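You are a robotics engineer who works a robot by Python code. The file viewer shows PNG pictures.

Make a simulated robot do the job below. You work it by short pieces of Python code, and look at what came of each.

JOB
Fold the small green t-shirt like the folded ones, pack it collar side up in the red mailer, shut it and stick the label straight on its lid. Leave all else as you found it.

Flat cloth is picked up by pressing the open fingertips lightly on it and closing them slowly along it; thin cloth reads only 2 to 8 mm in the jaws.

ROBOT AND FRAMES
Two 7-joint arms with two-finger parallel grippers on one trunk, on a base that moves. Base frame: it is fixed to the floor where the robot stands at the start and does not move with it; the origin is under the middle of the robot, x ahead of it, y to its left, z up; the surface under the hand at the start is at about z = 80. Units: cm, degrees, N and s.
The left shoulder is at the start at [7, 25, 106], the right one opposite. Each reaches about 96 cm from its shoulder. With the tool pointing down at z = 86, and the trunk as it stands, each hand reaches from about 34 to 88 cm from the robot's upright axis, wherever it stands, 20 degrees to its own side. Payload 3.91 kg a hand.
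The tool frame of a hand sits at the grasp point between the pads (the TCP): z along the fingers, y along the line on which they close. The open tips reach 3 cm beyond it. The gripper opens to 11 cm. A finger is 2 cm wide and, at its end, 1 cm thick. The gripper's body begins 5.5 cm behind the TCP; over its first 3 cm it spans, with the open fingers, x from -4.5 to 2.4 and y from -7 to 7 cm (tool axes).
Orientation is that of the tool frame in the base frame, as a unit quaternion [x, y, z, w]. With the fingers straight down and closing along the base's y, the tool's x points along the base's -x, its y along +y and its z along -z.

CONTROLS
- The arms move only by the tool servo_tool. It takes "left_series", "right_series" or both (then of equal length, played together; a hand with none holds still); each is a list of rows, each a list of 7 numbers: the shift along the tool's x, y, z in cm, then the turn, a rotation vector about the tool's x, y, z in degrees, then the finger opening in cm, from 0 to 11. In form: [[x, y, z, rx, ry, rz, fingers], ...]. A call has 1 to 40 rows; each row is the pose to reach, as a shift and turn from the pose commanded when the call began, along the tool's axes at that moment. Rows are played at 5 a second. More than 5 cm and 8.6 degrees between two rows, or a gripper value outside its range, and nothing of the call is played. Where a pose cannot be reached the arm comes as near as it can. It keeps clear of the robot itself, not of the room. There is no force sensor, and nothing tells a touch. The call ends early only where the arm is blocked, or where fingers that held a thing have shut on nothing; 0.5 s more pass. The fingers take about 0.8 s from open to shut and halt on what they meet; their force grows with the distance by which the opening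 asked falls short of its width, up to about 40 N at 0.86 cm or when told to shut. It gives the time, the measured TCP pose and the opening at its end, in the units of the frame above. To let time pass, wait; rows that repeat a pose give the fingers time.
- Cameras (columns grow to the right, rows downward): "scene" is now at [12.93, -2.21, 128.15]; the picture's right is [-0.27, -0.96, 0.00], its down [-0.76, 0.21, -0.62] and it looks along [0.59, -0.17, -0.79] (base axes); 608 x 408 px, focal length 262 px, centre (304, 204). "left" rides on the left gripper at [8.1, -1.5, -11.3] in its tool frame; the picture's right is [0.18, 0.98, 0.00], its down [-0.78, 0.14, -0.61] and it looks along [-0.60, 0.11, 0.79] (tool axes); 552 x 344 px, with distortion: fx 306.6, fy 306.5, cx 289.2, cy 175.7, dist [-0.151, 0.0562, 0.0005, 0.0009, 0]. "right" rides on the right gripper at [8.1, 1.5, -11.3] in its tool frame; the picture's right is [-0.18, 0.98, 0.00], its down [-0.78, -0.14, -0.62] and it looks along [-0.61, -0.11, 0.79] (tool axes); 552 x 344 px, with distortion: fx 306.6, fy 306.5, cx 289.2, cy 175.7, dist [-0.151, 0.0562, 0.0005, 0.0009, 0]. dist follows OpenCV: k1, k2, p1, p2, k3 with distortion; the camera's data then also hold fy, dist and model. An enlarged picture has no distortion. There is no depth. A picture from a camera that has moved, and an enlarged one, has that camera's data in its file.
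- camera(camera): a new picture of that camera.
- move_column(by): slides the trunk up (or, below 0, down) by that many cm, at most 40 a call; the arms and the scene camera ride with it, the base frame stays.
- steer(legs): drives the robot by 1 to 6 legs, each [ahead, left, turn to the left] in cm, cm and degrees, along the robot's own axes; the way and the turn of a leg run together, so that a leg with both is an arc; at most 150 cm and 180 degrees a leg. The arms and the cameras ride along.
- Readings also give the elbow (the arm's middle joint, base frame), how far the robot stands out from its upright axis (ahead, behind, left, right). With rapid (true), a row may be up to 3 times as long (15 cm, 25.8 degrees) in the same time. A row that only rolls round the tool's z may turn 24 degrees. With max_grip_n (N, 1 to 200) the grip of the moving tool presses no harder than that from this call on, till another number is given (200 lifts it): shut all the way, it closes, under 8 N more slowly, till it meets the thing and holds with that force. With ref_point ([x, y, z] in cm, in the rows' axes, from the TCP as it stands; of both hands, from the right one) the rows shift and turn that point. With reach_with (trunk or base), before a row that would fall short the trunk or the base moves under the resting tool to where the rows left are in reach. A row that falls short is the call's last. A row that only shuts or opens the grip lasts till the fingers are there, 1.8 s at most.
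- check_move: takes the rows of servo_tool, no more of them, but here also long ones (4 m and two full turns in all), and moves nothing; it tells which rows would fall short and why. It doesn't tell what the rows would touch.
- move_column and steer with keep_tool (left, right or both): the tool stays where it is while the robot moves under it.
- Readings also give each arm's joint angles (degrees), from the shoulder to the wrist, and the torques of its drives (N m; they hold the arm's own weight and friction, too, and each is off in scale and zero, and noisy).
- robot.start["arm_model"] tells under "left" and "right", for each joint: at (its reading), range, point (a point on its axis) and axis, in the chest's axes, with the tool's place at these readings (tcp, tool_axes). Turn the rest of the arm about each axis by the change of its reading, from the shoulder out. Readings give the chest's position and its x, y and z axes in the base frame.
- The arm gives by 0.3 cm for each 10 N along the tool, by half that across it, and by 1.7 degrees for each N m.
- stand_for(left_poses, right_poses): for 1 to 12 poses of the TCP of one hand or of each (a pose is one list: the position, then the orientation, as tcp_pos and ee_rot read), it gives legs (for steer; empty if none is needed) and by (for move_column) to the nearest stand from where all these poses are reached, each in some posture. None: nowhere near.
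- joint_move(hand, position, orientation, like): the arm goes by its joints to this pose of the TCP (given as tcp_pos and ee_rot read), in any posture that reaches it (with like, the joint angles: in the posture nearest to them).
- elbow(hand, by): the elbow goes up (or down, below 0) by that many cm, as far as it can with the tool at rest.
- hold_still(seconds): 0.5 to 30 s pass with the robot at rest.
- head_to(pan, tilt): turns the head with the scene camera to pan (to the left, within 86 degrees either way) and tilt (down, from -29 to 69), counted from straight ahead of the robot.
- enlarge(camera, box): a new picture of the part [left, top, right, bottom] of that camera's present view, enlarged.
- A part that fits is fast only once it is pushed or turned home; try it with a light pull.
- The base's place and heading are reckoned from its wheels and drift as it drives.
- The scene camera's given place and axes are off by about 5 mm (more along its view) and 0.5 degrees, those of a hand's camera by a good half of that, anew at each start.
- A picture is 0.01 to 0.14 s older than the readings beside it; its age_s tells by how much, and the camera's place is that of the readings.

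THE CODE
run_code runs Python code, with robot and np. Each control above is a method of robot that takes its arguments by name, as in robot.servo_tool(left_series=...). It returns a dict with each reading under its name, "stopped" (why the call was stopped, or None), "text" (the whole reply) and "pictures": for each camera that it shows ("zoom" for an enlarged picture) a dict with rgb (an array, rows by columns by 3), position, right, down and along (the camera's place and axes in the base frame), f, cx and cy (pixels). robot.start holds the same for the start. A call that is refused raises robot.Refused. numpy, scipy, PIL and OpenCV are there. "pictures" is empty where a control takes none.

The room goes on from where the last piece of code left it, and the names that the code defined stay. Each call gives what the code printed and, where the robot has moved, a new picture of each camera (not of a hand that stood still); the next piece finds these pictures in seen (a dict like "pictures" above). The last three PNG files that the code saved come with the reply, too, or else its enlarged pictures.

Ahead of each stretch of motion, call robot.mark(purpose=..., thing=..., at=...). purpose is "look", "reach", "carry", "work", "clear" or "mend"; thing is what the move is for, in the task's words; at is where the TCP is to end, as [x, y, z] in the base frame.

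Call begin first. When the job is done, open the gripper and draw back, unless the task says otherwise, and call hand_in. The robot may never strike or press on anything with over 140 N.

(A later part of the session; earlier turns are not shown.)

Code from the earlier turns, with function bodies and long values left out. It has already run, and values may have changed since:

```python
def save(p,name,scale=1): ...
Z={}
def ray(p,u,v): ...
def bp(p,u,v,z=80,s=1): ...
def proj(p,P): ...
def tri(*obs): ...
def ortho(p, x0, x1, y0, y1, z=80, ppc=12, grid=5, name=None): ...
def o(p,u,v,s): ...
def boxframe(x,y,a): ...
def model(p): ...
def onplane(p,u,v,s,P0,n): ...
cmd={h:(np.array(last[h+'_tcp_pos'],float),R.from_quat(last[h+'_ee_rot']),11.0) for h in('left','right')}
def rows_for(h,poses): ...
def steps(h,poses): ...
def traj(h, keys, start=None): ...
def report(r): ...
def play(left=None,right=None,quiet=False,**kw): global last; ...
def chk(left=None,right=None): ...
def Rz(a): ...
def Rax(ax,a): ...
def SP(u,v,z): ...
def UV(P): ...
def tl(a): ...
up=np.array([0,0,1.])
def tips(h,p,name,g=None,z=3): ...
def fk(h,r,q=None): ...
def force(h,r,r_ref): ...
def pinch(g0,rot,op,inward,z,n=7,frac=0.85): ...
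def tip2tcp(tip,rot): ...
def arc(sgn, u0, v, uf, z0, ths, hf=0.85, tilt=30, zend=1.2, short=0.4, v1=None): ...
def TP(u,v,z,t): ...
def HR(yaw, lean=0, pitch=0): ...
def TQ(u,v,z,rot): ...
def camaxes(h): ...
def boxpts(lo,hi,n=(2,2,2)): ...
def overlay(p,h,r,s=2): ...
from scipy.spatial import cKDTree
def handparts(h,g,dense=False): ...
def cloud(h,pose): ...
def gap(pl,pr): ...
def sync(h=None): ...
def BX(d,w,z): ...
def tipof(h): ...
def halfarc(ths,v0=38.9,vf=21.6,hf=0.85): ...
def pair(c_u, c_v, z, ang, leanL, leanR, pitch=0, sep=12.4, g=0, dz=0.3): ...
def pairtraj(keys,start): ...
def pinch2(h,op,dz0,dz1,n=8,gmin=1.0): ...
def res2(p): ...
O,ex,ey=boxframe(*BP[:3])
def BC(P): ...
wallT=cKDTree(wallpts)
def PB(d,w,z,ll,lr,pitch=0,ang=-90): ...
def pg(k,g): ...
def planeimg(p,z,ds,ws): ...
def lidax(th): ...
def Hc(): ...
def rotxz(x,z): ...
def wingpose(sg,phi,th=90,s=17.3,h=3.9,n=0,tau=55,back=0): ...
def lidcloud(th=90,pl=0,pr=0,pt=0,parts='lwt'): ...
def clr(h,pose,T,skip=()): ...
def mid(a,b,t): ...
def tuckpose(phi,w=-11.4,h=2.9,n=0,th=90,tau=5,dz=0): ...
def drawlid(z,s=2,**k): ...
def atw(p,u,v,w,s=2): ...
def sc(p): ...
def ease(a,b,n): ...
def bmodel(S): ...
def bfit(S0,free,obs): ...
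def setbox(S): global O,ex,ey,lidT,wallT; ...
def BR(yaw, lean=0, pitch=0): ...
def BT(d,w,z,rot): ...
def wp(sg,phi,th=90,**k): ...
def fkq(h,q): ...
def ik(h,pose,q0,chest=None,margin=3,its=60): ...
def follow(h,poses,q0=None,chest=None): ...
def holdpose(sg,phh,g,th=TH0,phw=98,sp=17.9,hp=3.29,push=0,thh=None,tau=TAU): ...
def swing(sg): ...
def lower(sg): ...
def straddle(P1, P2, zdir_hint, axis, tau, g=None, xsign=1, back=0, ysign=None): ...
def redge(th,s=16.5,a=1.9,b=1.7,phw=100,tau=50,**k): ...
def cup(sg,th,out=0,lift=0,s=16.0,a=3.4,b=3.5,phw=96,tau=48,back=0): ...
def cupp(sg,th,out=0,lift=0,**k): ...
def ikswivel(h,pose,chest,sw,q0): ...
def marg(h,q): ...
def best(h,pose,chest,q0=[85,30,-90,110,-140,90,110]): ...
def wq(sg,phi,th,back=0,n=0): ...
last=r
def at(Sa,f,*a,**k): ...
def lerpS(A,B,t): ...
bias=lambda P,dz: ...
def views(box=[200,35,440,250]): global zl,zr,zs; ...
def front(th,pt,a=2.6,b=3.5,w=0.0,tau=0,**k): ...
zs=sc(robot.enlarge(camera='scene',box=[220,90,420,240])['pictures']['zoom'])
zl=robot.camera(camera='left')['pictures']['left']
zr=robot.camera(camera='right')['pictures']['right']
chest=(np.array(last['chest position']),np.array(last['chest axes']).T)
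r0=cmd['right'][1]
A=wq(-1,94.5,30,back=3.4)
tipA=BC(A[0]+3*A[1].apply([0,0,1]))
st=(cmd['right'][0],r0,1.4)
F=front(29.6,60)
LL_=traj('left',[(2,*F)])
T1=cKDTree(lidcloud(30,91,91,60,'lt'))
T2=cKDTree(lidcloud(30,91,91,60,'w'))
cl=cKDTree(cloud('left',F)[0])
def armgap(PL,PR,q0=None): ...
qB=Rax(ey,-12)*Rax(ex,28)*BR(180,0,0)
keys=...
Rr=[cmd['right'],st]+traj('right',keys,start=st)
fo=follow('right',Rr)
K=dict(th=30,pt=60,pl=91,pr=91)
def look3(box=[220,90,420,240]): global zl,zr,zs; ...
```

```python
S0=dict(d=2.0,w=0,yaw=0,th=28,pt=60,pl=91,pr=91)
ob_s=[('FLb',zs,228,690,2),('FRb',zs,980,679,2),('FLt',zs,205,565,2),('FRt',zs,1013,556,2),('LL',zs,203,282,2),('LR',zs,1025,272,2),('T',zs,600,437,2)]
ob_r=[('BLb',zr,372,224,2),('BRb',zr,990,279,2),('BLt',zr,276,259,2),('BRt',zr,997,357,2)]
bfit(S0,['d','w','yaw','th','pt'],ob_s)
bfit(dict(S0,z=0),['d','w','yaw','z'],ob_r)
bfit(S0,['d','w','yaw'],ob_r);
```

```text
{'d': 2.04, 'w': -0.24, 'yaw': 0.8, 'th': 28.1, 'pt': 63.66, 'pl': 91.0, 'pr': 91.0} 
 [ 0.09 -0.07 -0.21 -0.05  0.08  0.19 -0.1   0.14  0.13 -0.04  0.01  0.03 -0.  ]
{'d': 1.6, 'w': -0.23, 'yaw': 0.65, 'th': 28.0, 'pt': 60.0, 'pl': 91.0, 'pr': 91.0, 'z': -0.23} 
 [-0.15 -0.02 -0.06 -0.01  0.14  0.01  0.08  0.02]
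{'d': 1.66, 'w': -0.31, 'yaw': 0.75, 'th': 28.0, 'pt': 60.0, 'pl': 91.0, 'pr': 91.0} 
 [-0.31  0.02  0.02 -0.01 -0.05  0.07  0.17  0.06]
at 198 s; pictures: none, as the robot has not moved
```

```python
S=dict(d=1.8,w=-0.25,yaw=0.7,th=28,pt=63,pl=91,pr=91);setbox(S)
qB=Rax(ey,-12)*Rax(ex,28)*BR(180,0,0)
R2=traj('right',[(3,*BT(25.0,0.6,85.2,qB),6),(3,*BT(24.15,1.6,83.2,qB),6)])
def fr(th,pt,**k):
    P=front(th,pt,**k);return (P[0]+up*0.45+ex*0.15,P[1],P[2])
P0=fr(28.1,63);print('start offset',BC(P0[0])-BC(cmd['left'][0]),np.degrees((P0[1].inv()*cmd['left'][1]).magnitude()),P0[2])
n=16;u=ease(0,1,n);off=cmd['left'][0]-P0[0]
L2=[]
for t in u:
    P=fr(28.1+(18.3-28.1)*t,63+(104-63)*t);L2.append((P[0]+off*(1-t),P[1],P[2]))
print(steps('left',L2),[round(p[2],1) for p in L2])
print(gap(L2[-1],R2[-1]),clr('left',L2[-1],wallT),BC(cloud('left',L2[-1])[0])[:,2].min())
r=play(right=R2,max_grip_n=60)
robot.mark(purpose='work',thing='tuck flap of the mailer lid',at=[float(x) for x in L2[-1][0]])
r=play(left=L2)
K=dict(th=18.3,pt=104,pl=91,pr=91);look3()
```

```text
start offset [-0.41 -0.22 -0.17] 3.355698237001302 5.368041524707468
(np.float64(0.46979667219316085), np.float64(4.164137258005623)) [np.float64(5.3), np.float64(5.3), np.float64(5.2), np.float64(5.2), np.float64(5.1), np.float64(5.0), np.float64(4.9), np.float64(4.8), np.float64(4.7), np.float64(4.5), np.float64(4.4), np.float64(4.3), np.float64(4.2), np.float64(4.1), np.float64(4.1), np.float64(4.0)]
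(np.float64(12.2), 'f2', 'back') (3.05, 'f1') 89.29158161294464
left pos [ 34.25 -45.    98.68] err [-0.22 -0.15  0.06] rot err 0.2 open 5.45 elbow [21.88, -9.09, 117.4] 
   q [121.4, 11.5, -100.5, 85.7, -64.3, 87.4, -18.5] tau [20.29, 1.71, 6.23, -4.84, -0.19, -0.09, -0.14]
right pos [ 55.18 -46.61  85.99] err [-0.06  0.02  0.2 ] rot err 0.2 open 6.05 elbow [19.3, -74.91, 105.31] 
   q [103.1, 16.8, -106.9, 60.5, -56.6, 58.6, 31.9] tau [38.64, -1.82, 8.02, -1.82, 0.41, -0.02, 0.15]
t 199.2 stopped None chest [-21.58, -35.99, 97.1] [-22.22, -35.56, -5.6]
left pos [ 31.92 -45.02  93.75] err [-0.4  -0.13  0.13] rot err 0.5 open 4.08 elbow [18.98, -9.3, 121.7] 
   q [129.2, 10.6, -111.3, 113.3, -103.4, 71.7, 16.5] tau [18.68, 3.14, 4.18, -6.04, -1.23, 0.3, -0.07]
right pos [ 55.15 -46.59  85.94] err [-0.09  0.04  0.15] rot err 0.1 open 6.05 elbow [19.3, -74.91, 105.31] 
   q [102.9, 16.7, -106.8, 60.4, -56.5, 58.7, 31.8] tau [39.63, -1.65, 8.62, -2.08, 0.42, -0.06, 0.15]
t 202.8 stopped None chest [-21.62, -35.98, 97.11] [-22.23, -35.56, -5.7]
at 203 s; pictures: scene, right, left, a.png, b.png, c.png
```

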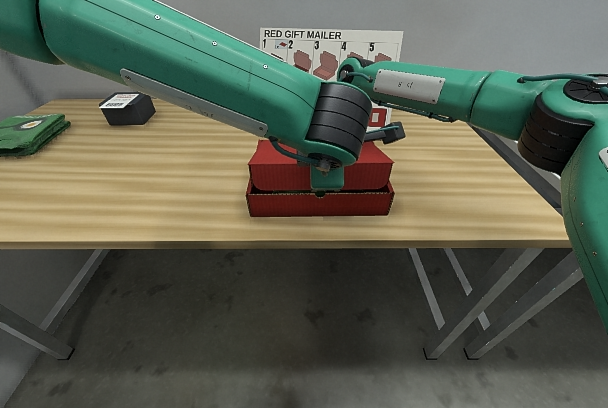

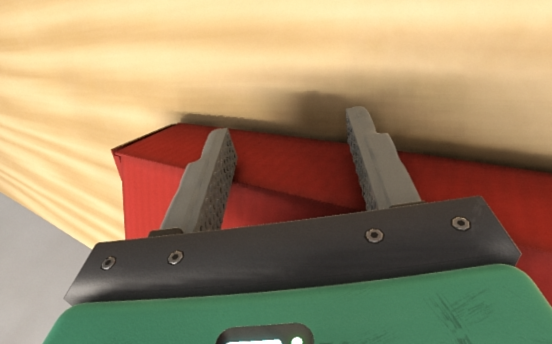

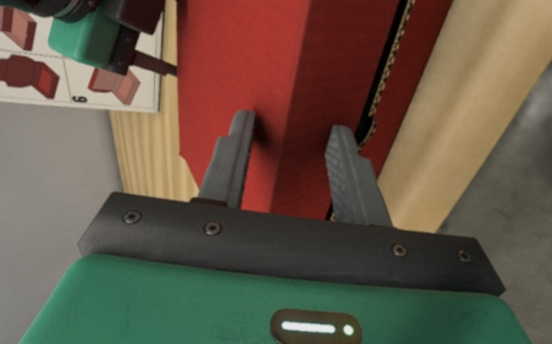

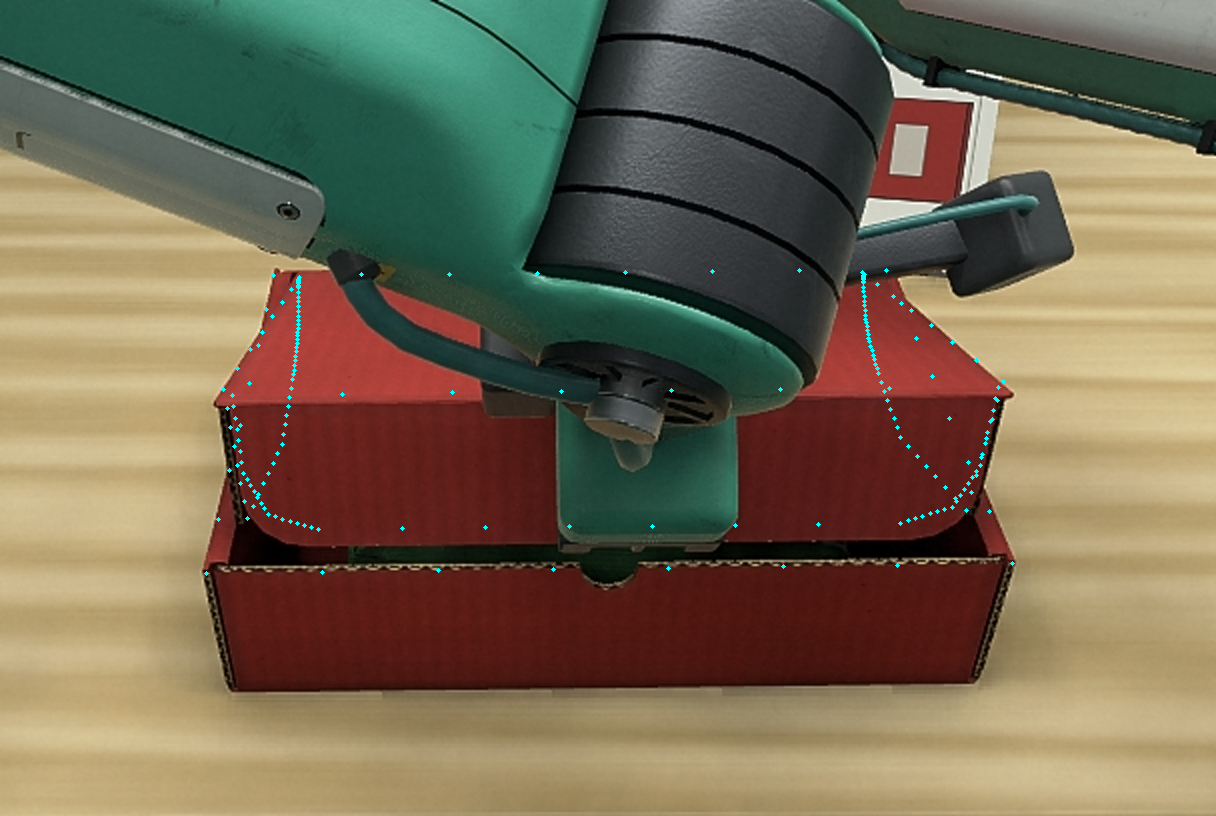

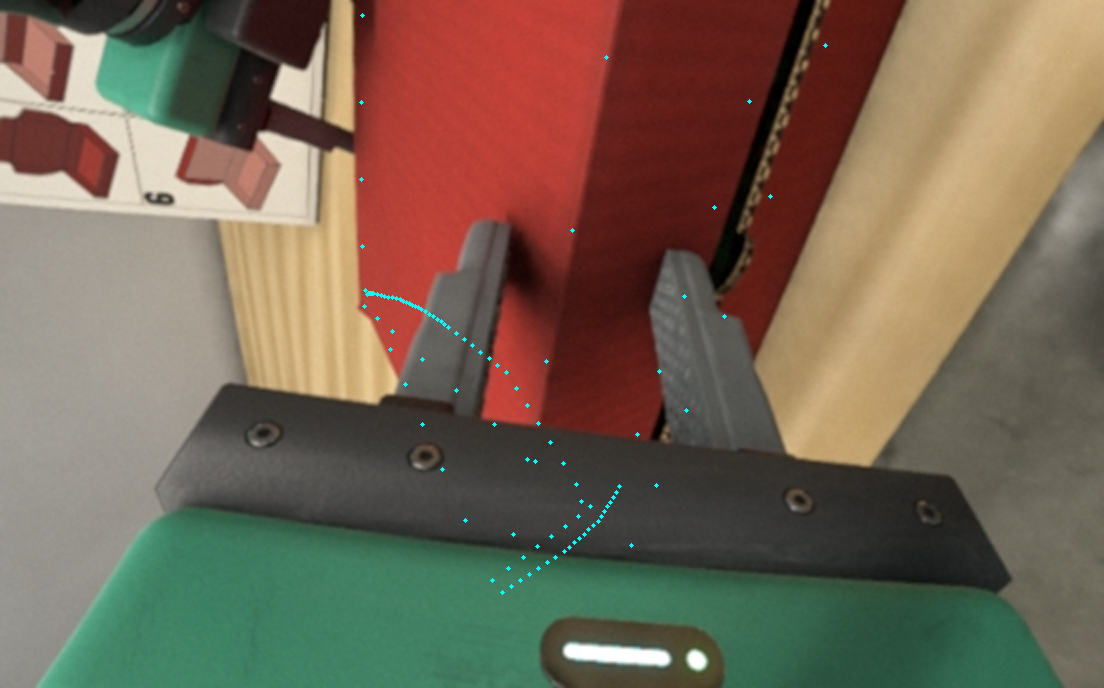

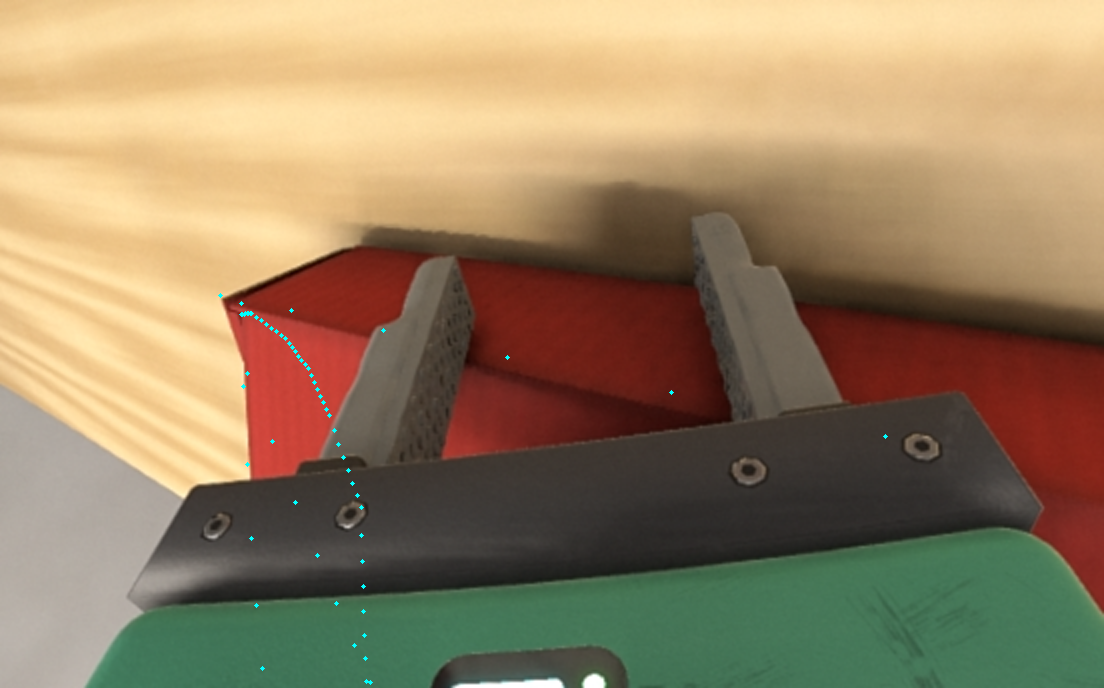

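```python
ob_s=[('FLb',zs,228,690,2),('FRb',zs,980,682,2),('FLt',zs,205,567,2),('FRt',zs,1013,559,2),('LL',zs,214,404,2),('LR',zs,1014,397,2),('T',zs,450,545,2),('T',zs,800,541,2)]
S1=bfit(dict(S,th=18,pt=100),['d','w','yaw','th','pt'],ob_s)
m=bmodel(S1);print(BC(m['TL']),BC(m['FLt']))
zl2=robot.enlarge(camera='left',box=[270,0,480,160])['pictures']['zoom'];save(zl2,'b.png',2)
for u,v in((797,0),(768,100),(735,200)): print('flap edge',[BC(bp(zl,u,v,z,2)).round(2) for z in(86.5,87.0)])
for u,v in((818,0),(784,100),(752,200)): print('wall inner',BC(bp(zl,u,v,86.24,2)).round(2))
for u,v in((617,0),(595,100),(578,200)): print('crease',[BC(bp(zl,u,v,z,2)).round(2) for z in(92.5,93.0)])
```

```text
{'d': 1.92, 'w': -0.24, 'yaw': 0.51, 'th': 17.28, 'pt': 97.58, 'pl': 91.0, 'pr': 91.0} 
 [ 0.09 -0.05 -0.18 -0.04  0.09  0.14 -0.07  0.15  0.1  -0.01 -0.03 -0.   -0.01  0.01]
[ 0.49 11.01 87.11] [ 0.17 15.11 86.24]
flap edge [array([ 1.06, -7.3 , 86.5 ]), array([ 0.83, -7.32, 87.  ])]
flap edge [array([ 0.94, -4.7 , 86.5 ]), array([ 0.71, -4.8 , 87.  ])]
flap edge [array([ 0.9 , -1.67, 86.5 ]), array([ 0.68, -1.86, 87.  ])]
wall inner [ 0.62 -7.43 86.24]
wall inner [ 0.6  -4.8  86.24]
wall inner [ 0.5  -1.81 86.24]
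crease [array([ 1.99, -6.71, 92.5 ]), array([ 1.58, -6.78, 93.  ])]
crease [array([ 2.04, -4.65, 92.5 ]), array([ 1.63, -4.82, 93.  ])]
crease [array([ 1.96, -2.32, 92.5 ]), array([ 1.55, -2.59, 93.  ])]
at 203 s; pictures: b.png
```

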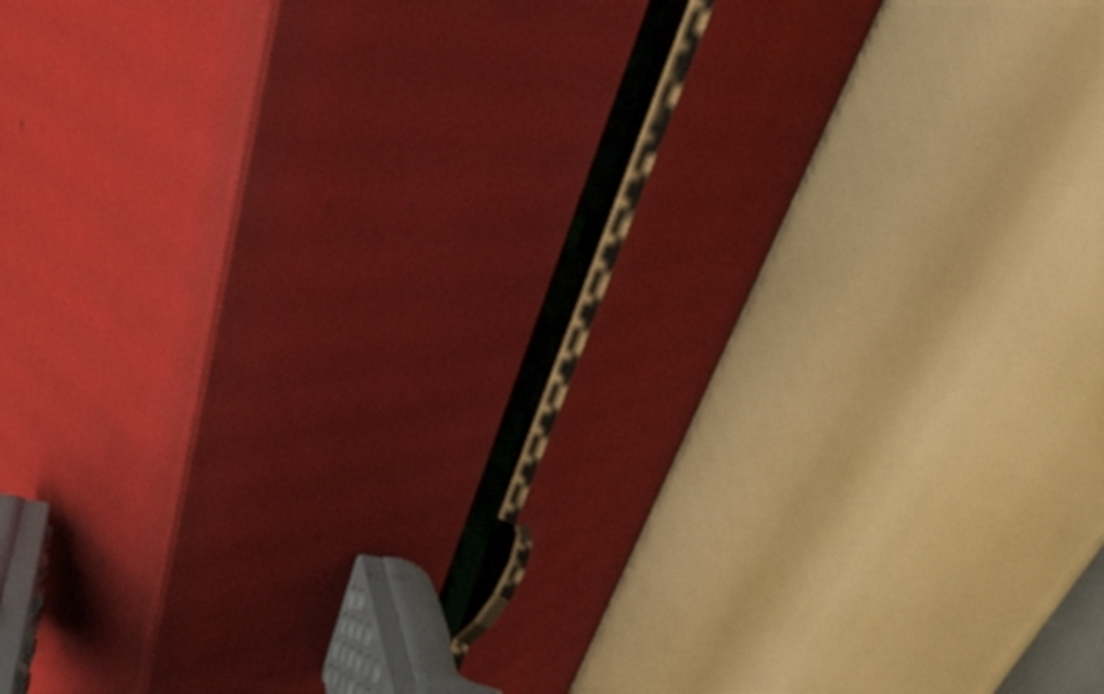

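```python
p,q,g=cmd['left']
L3=[(p+ex*a-up*b,q,g) for a,b in((0.2,0.05),(0.35,0.25),(0.38,0.6),(0.38,1.0),(0.33,1.4),(0.25,1.8),(0.2,2.05))]
print(clr('left',bias(L3[-1],-0.45),wallT))
rref=last
r=play(left=L3);print(force('left',r,rref))
K=dict(th=11.3,pt=100,pl=91,pr=91);look3()
```

```text
(0.65, 'f1')
left pos [ 32.08 -45.04  91.79] err [-0.44 -0.14  0.22] rot err 0.6 open 4.16 elbow [19.51, -10.01, 121.1] 
   q [128.2, 9.7, -113.3, 113.9, -106.0, 70.7, 19.0] tau [17.35, 3.77, 3.98, -5.86, -1.21, 0.3, -0.1]
right pos [ 55.18 -46.61  85.95] err [-0.06  0.02  0.16] rot err 0.1 open 6.05 elbow [19.3, -74.91, 105.31] 
   q [102.9, 16.7, -106.8, 60.3, -56.5, 58.7, 31.8] tau [39.61, -2.35, 8.68, -1.41, 0.53, 0.14, 0.13]
t 204.5 stopped None chest [-21.64, -35.98, 97.11] [-22.23, -35.56, -5.7]
[-0.79 -0.39  1.65]
at 205 s; pictures: scene, left, a.png, b.png, c.png
```

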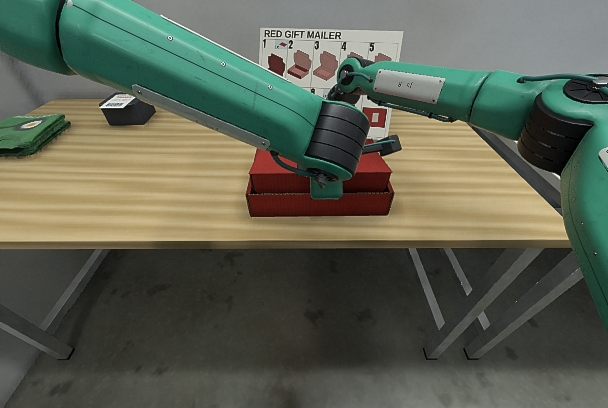

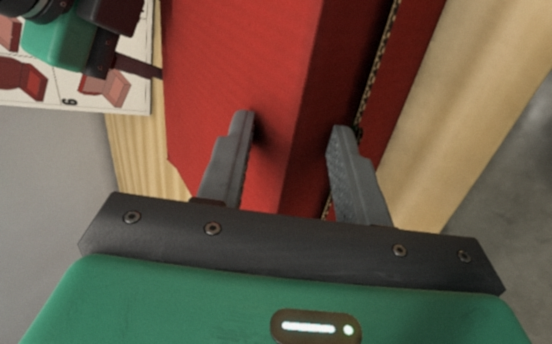

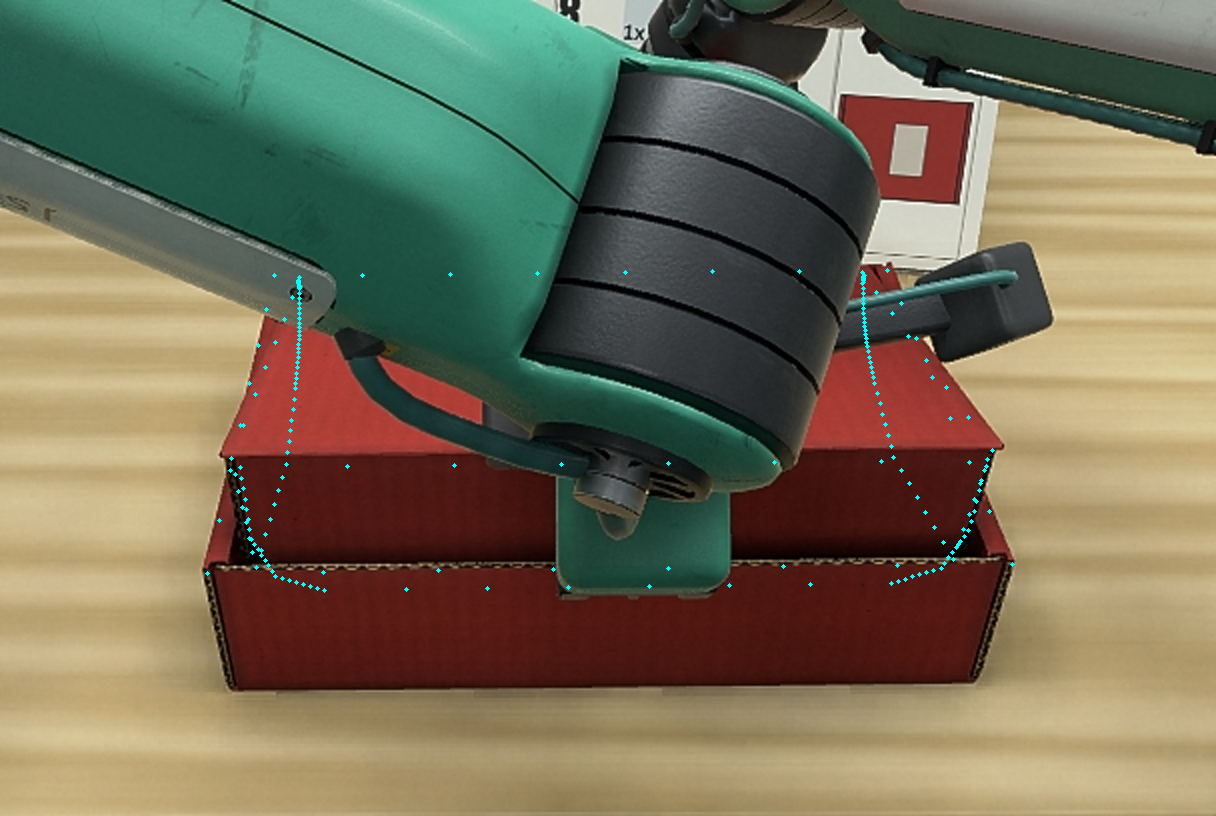

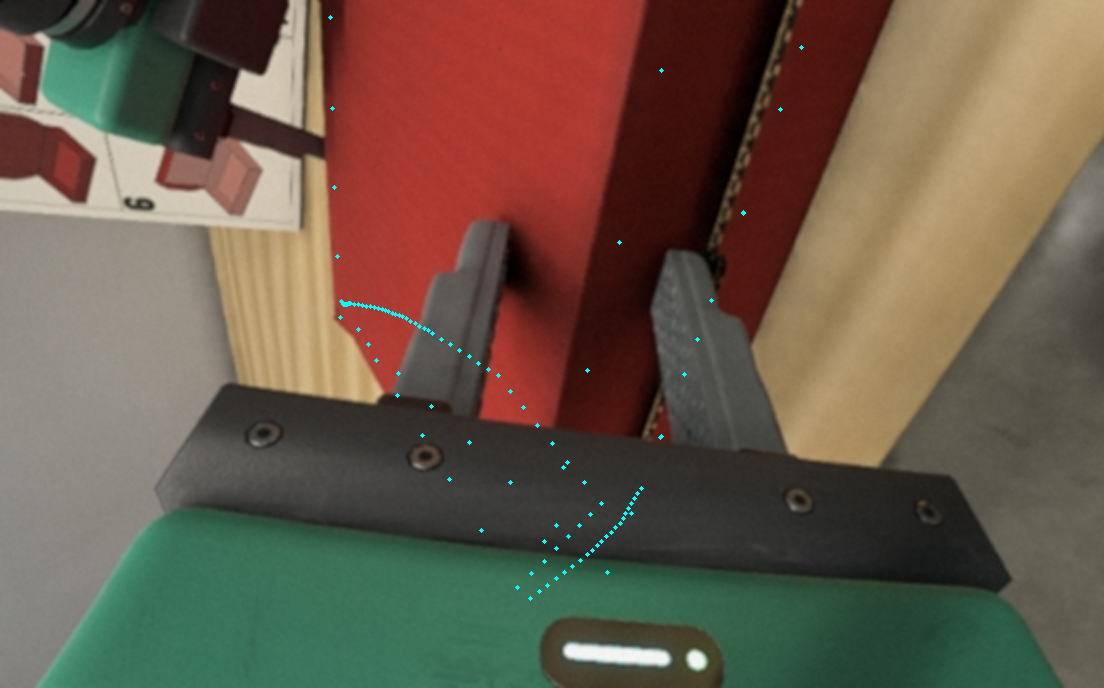

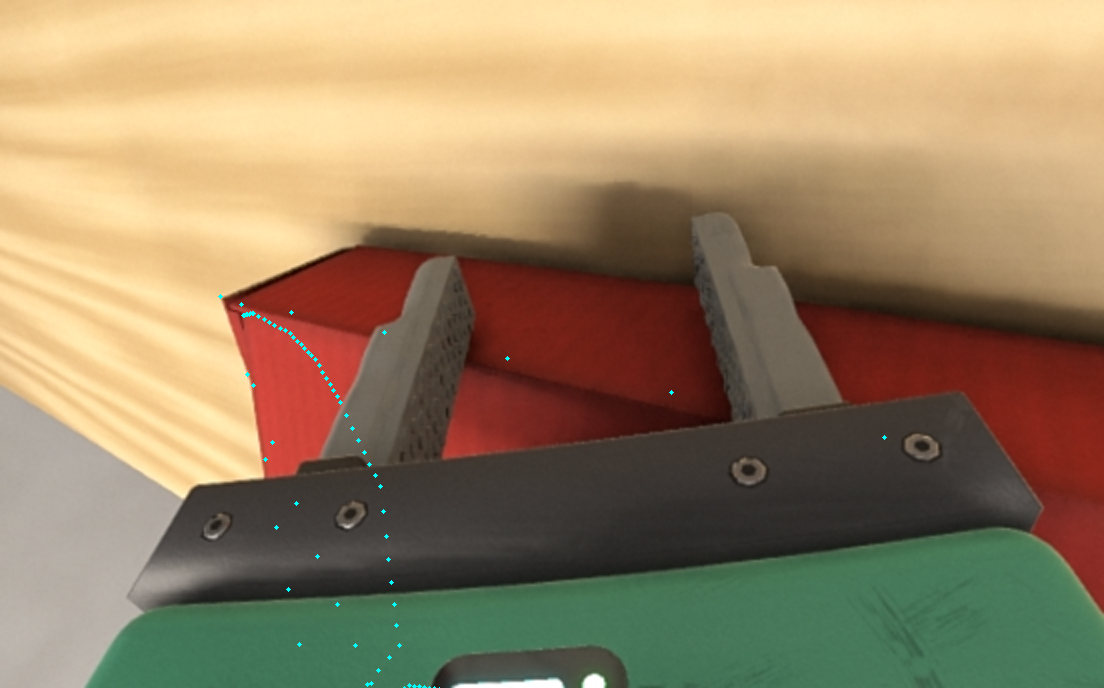

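```python
p,q,g=cmd['left'];ysg=np.sign(q.apply([0,1,0])@ex)
piv=p+q.apply([0,ysg*g/2,3]);print(BC(piv))
qU=Rax(ey,-4)*BR(90,0,0);print((qU.apply(np.eye(3))@np.c_[ex,ey,up]).round(2),np.degrees((q.inv()*qU).magnitude()))
b0=BC(piv);L4=[]
n=13
for i in range(1,n+1):
    t=i/n;tr=min(1,t/0.75);tr=0.4*tr+0.6*(3*tr**2-2*tr**3)
    tz=np.interp(t,[0,0.25,0.5,0.85,1],[0,0.08,0.36,0.9,1])
    gg=np.interp(t,[0,0.3,0.7,1],[g,g,4.8,4.8]);qq=mid(q,qU,tr)
    pv=BX(b0[0]-0.55*tz,b0[1],b0[2]+(86.6-b0[2])*tz)
    L4.append((pv-qq.apply([0,ysg*gg/2,3]),qq,gg))
for P in L4: print(BC(P[0]+P[1].apply([0,-ysg*P[2]/2,3])).round(1),clr('left',bias(P,-0.45),wallT),gap(P,cmd['right'])[0],armgap(P,cmd['right'],last['right_joint angles'])[0])
print(steps('left',L4));chk(left=L4)
```

```text
[ 4.35 -0.   90.8 ]
[[-0.   -1.   -0.  ]
 [-1.    0.   -0.07]
 [ 0.07  0.   -1.  ]] 39.81319092624193
[ 1.3 -0.  88. ] (0.63, 'f1') 12.37 13.7
[ 1.1 -0.  88.1] (0.74, 'f1') 12.37 13.2
[ 0.9 -0.  88.3] (0.96, 'f1') 12.37 12.7
[ 0.7 -0.  88.3] (1.07, 'f1') 12.08 12.0
[ 0.4 -0.  88.2] (1.23, 'f1') 11.43 11.3
[ 0.  -0.  88.1] (1.43, 'f1') 10.84 10.6
[-0.3 -0.  88. ] (1.35, 'f1') 10.36 9.9
[-0.5 -0.  87.8] (1.25, 'f1') 9.9 9.2
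[-0.8 -0.  87.6] (1.17, 'f1') 9.48 8.8
[-0.9 -0.  87.2] (1.01, 'f1') 9.29 8.6
[-0.9 -0.  86.7] (0.93, 'f1') 9.38 8.6
[-1.  -0.  86.5] (0.99, 'f1') 9.43 8.7
[-1.  -0.  86.3] (0.99, 'f1') 9.48 8.7
(np.float64(0.5026363493160421), np.float64(5.273793034643851))
every row is in reach
at 205 s; pictures: scene
```

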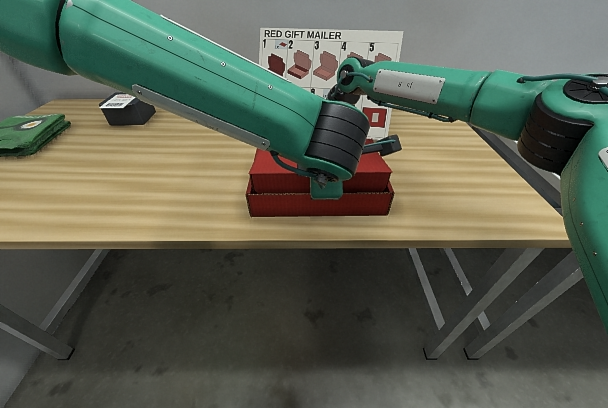

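```python
qU=Rax(ey,-10)*BR(90,0,0);L4=[]
for i in range(1,n+1):
    t=i/n;tr=min(1,t/0.7);tr=0.4*tr+0.6*(3*tr**2-2*tr**3)
    tz=np.interp(t,[0,0.25,0.5,0.85,1],[0,0.08,0.36,0.9,1])
    gg=np.interp(t,[0,0.3,0.7,1],[g,g,4.8,4.8]);qq=mid(q,qU,tr)
    pv=BX(b0[0]-0.55*tz,b0[1],b0[2]+(86.6-b0[2])*tz)
    L4.append((pv-qq.apply([0,ysg*gg/2,3]),qq,gg))
print(min(clr('left',bias(P,-0.45),wallT)[0] for P in L4))
robot.mark(purpose='work',thing='lid of the red mailer, press it shut',at=[float(x) for x in L4[-1][0]])
rref=last
r=play(left=L4);print(force('left',r,rref))
K=dict(th=0,pt=90,pl=91,pr=91);look3()
```

```text
0.63
left pos [ 32.46 -45.1   89.23] err [-0.16 -0.19  0.09] rot err 0.4 open 4.7 elbow [23.0, -8.69, 115.27] 
   q [118.3, 12.2, -106.7, 97.4, -73.8, 75.4, -8.6] tau [19.01, 1.18, 6.01, -2.84, 0.48, 0.01, -0.2]
right pos [ 55.14 -46.56  85.89] err [-0.1   0.07  0.1 ] rot err 0.2 open 6.05 elbow [19.19, -75.02, 105.3] 
   q [103.1, 16.9, -106.9, 60.7, -56.6, 58.5, 32.1] tau [40.63, -1.38, 9.32, -3.21, 0.12, -0.48, 0.03]
t 207.5 stopped None chest [-21.59, -35.98, 97.02] [-22.23, -35.56, -5.6]
[ 9.45  0.13 -3.71]
at 208 s; pictures: scene, left, a.png, b.png, c.png
```

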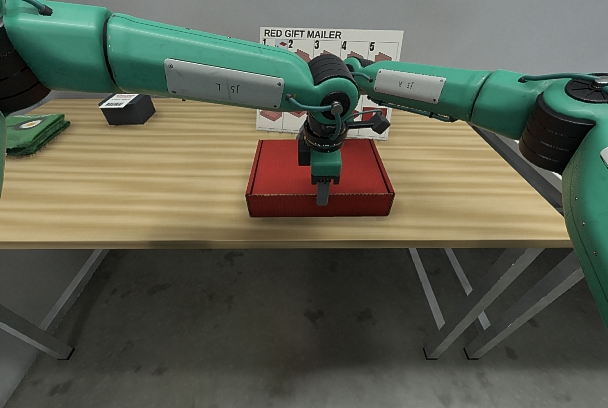

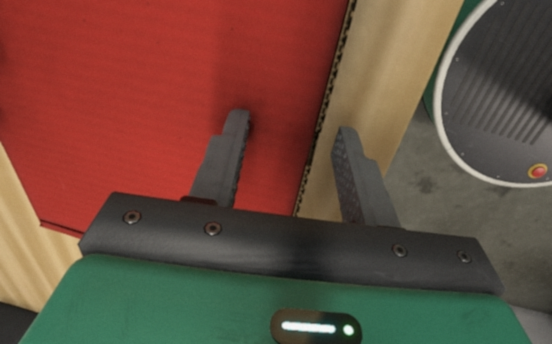

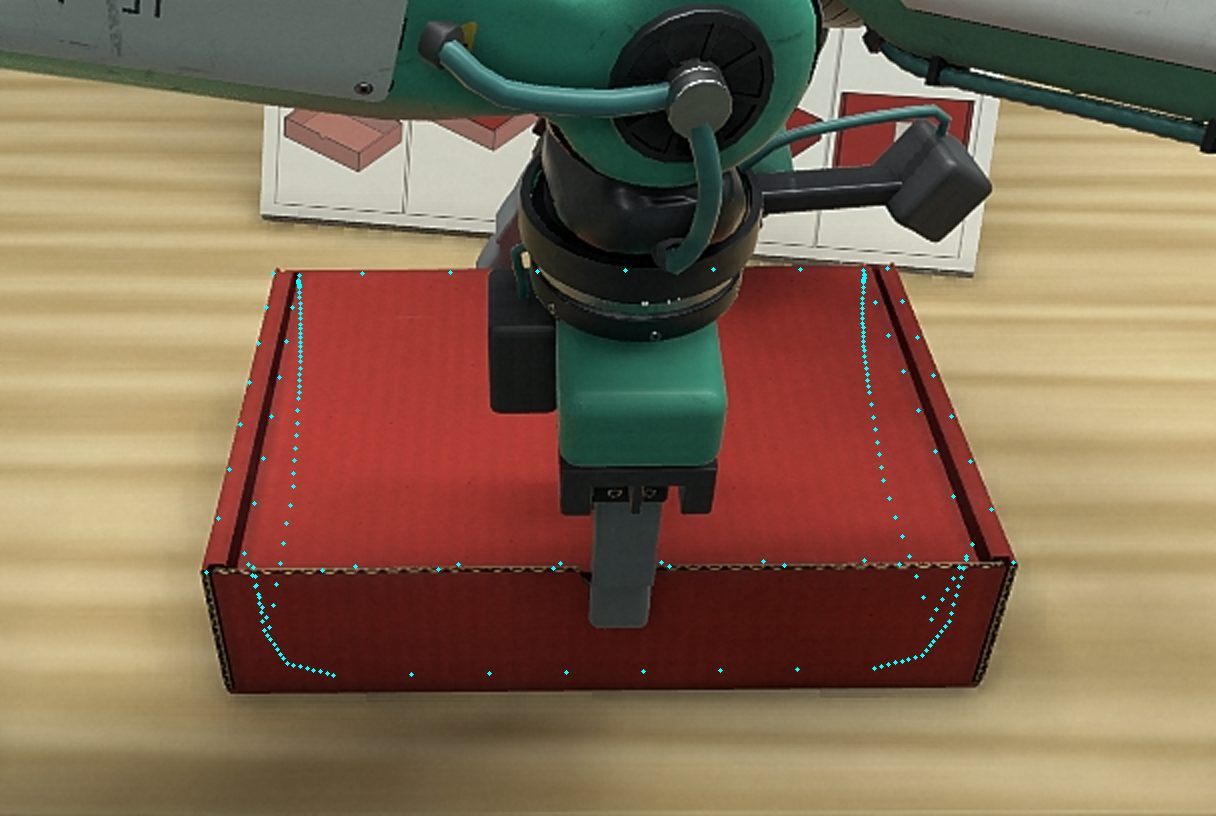

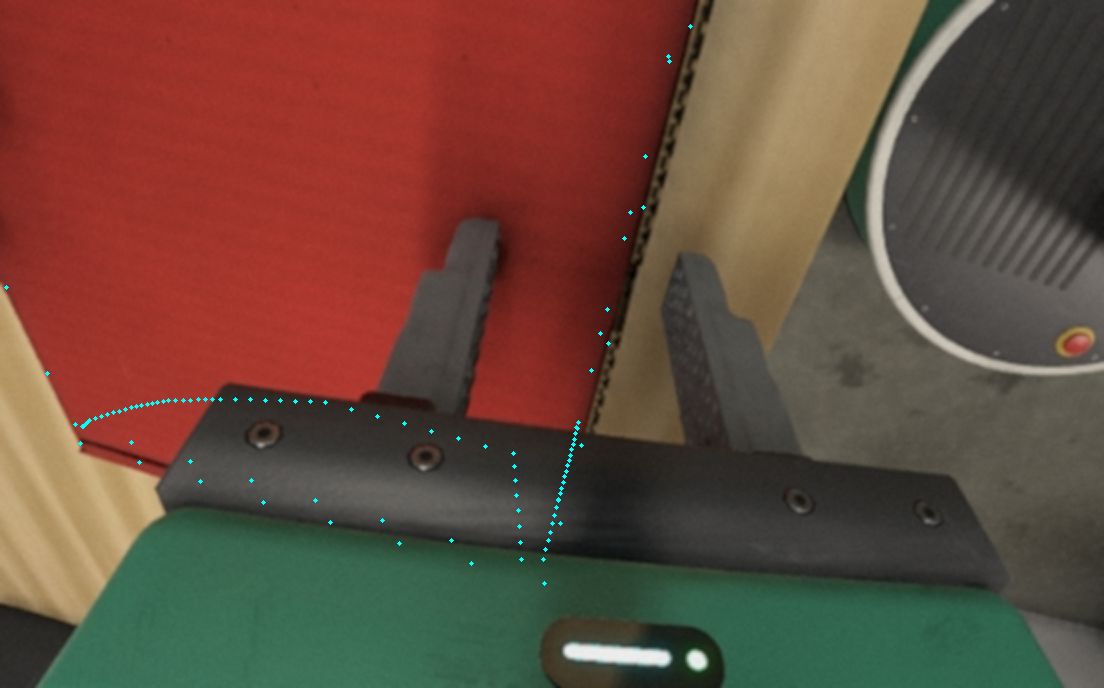

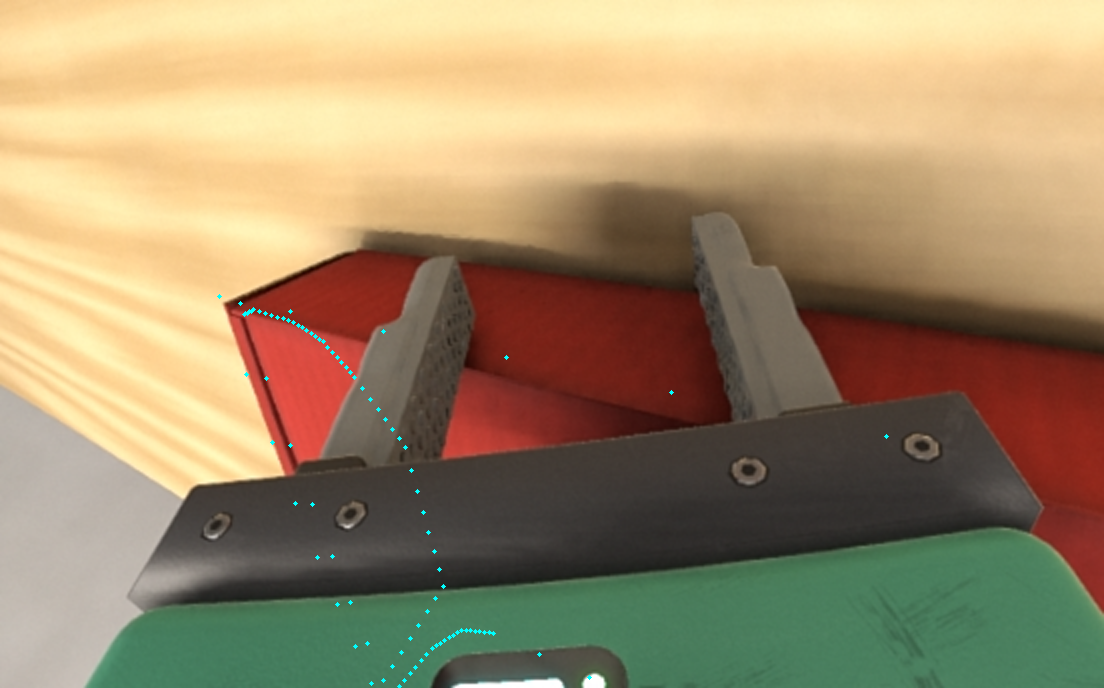

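```python
z1=robot.enlarge(camera='scene',box=[240,165,300,220])['pictures']['zoom'];save(z1,'a.png',2)
z2=robot.enlarge(camera='scene',box=[350,165,410,220])['pictures']['zoom'];save(z2,'b.png',2)
z3=robot.enlarge(camera='left',box=[210,20,380,220])['pictures']['zoom'];save(z3,'c.png',2)
```

```text
at 208 s; pictures: a.png, b.png, c.png
```

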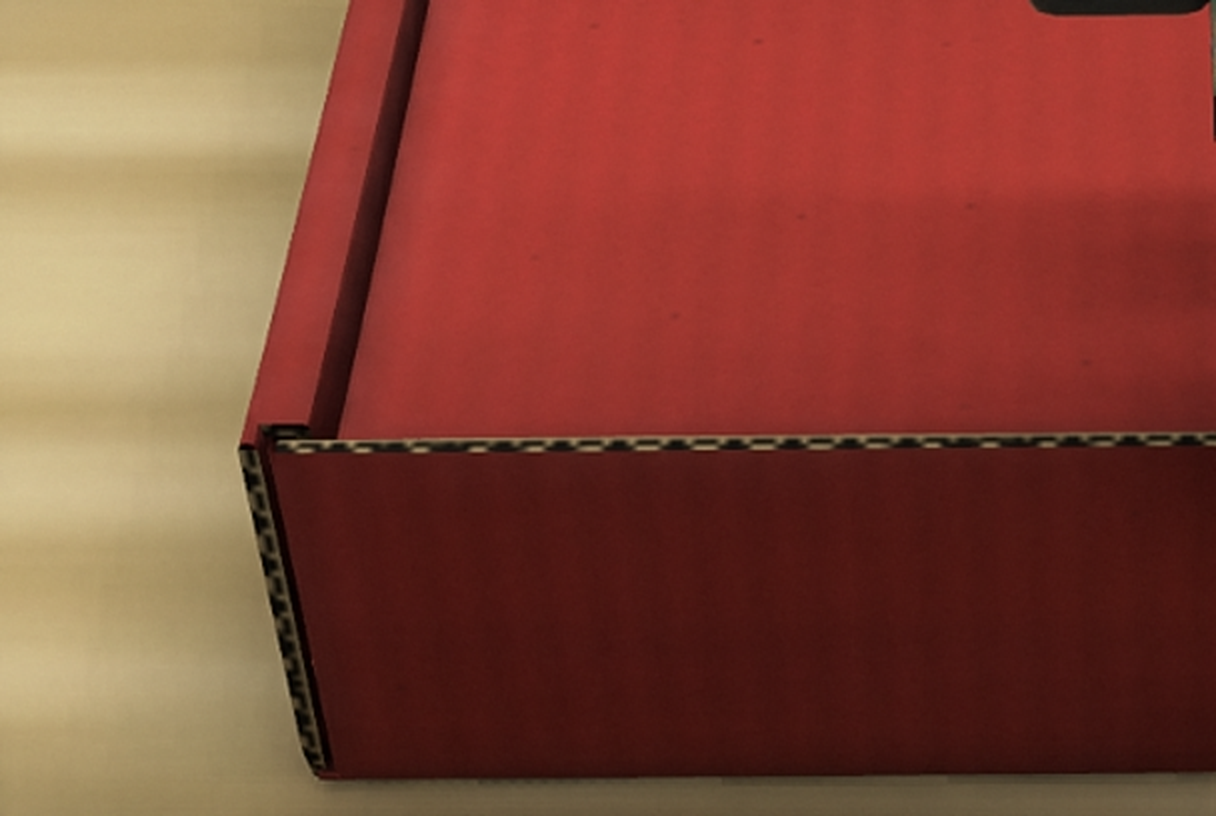

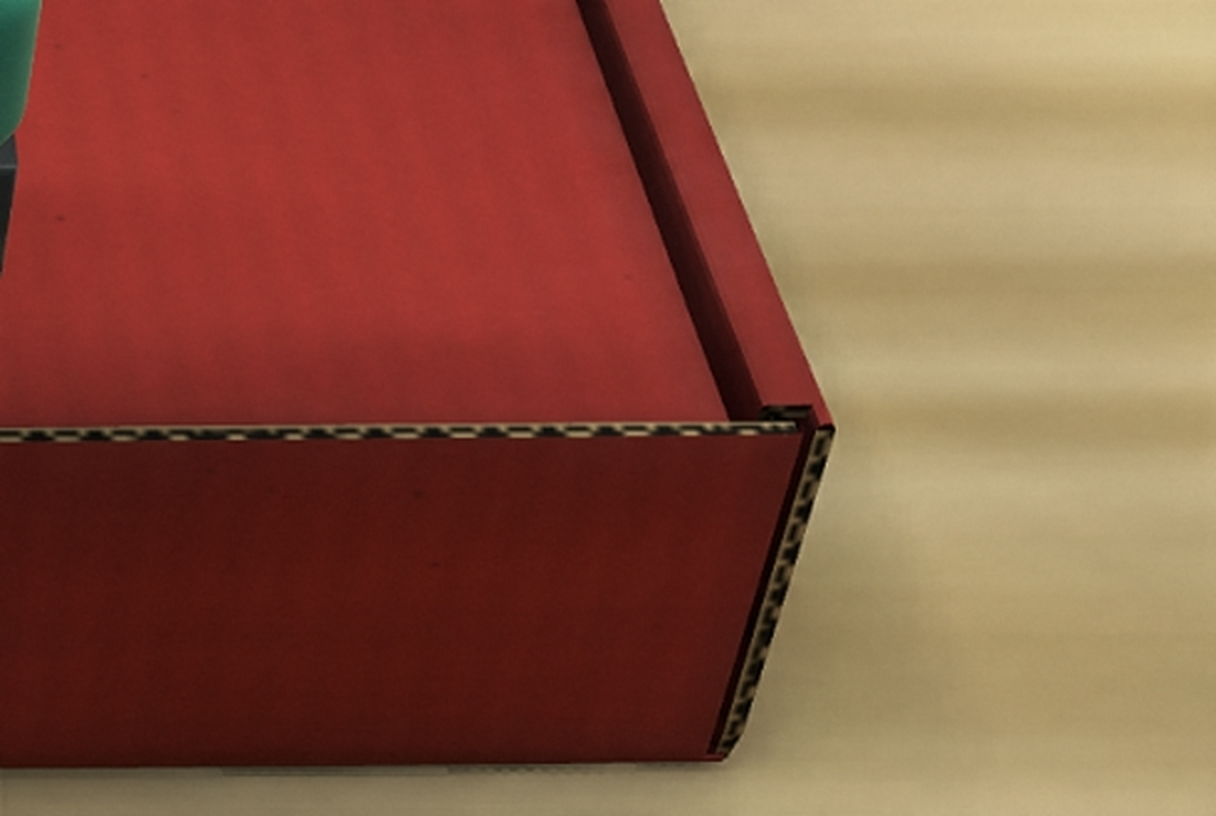

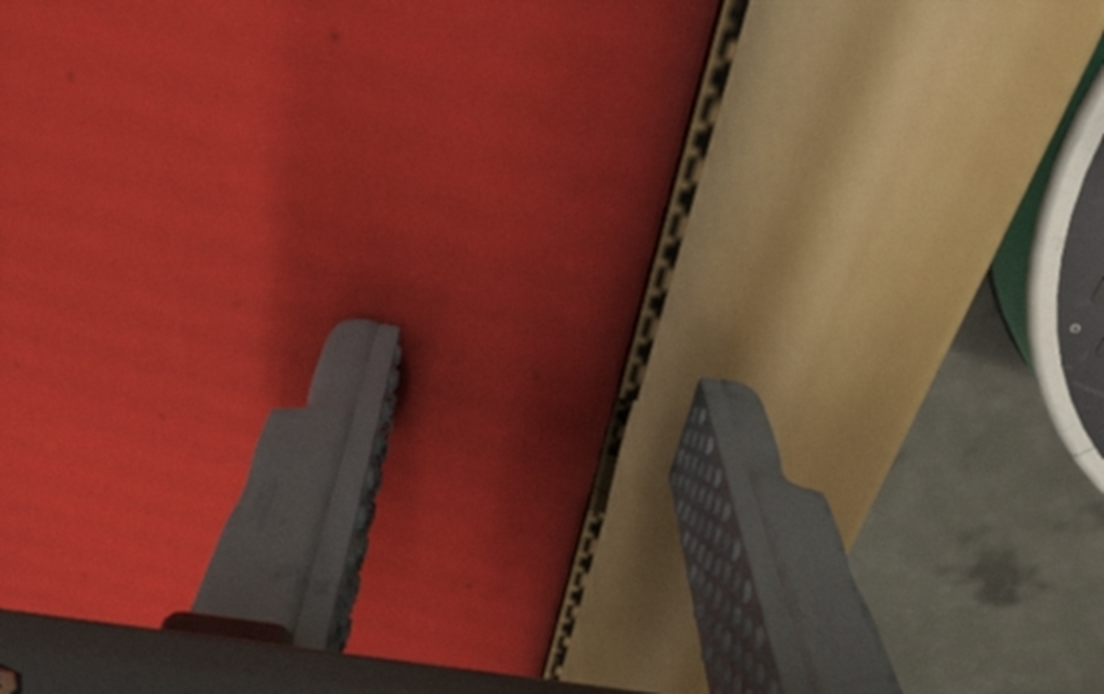

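```python
z1=sc(robot.enlarge(camera='scene',box=[0,80,170,194])['pictures']['zoom']);save(z1,'a.png',2)
print(type(Z['card8']),Z.keys())
save(Z['card8'],'b.png',2)
z2=robot.enlarge(camera='scene',box=[85,80,165,134])['pictures']['zoom'];save(z2,'c.png',2)
print(BC(np.array([[80.7,19.1,87.3],[80.3,11.5,87.2]])),BC(np.array([-22.23,-35.56,80])))
```

```text
<class 'dict'> dict_keys(['card', 'stack', 'label', 'box', 'shirt', 'lid', 'l0', 'r0', 'l1', 'l2', 's2', 'l5', 'box2', 's7', 's8', 'floor', 's9', 's11', 'b12', 'lid12', 'card8'])
[[43.44 67.83 87.3 ]
 [43.68 60.23 87.2 ]] [-54.52   4.7   80.  ]
at 208 s; pictures: a.png, b.png, c.png
```

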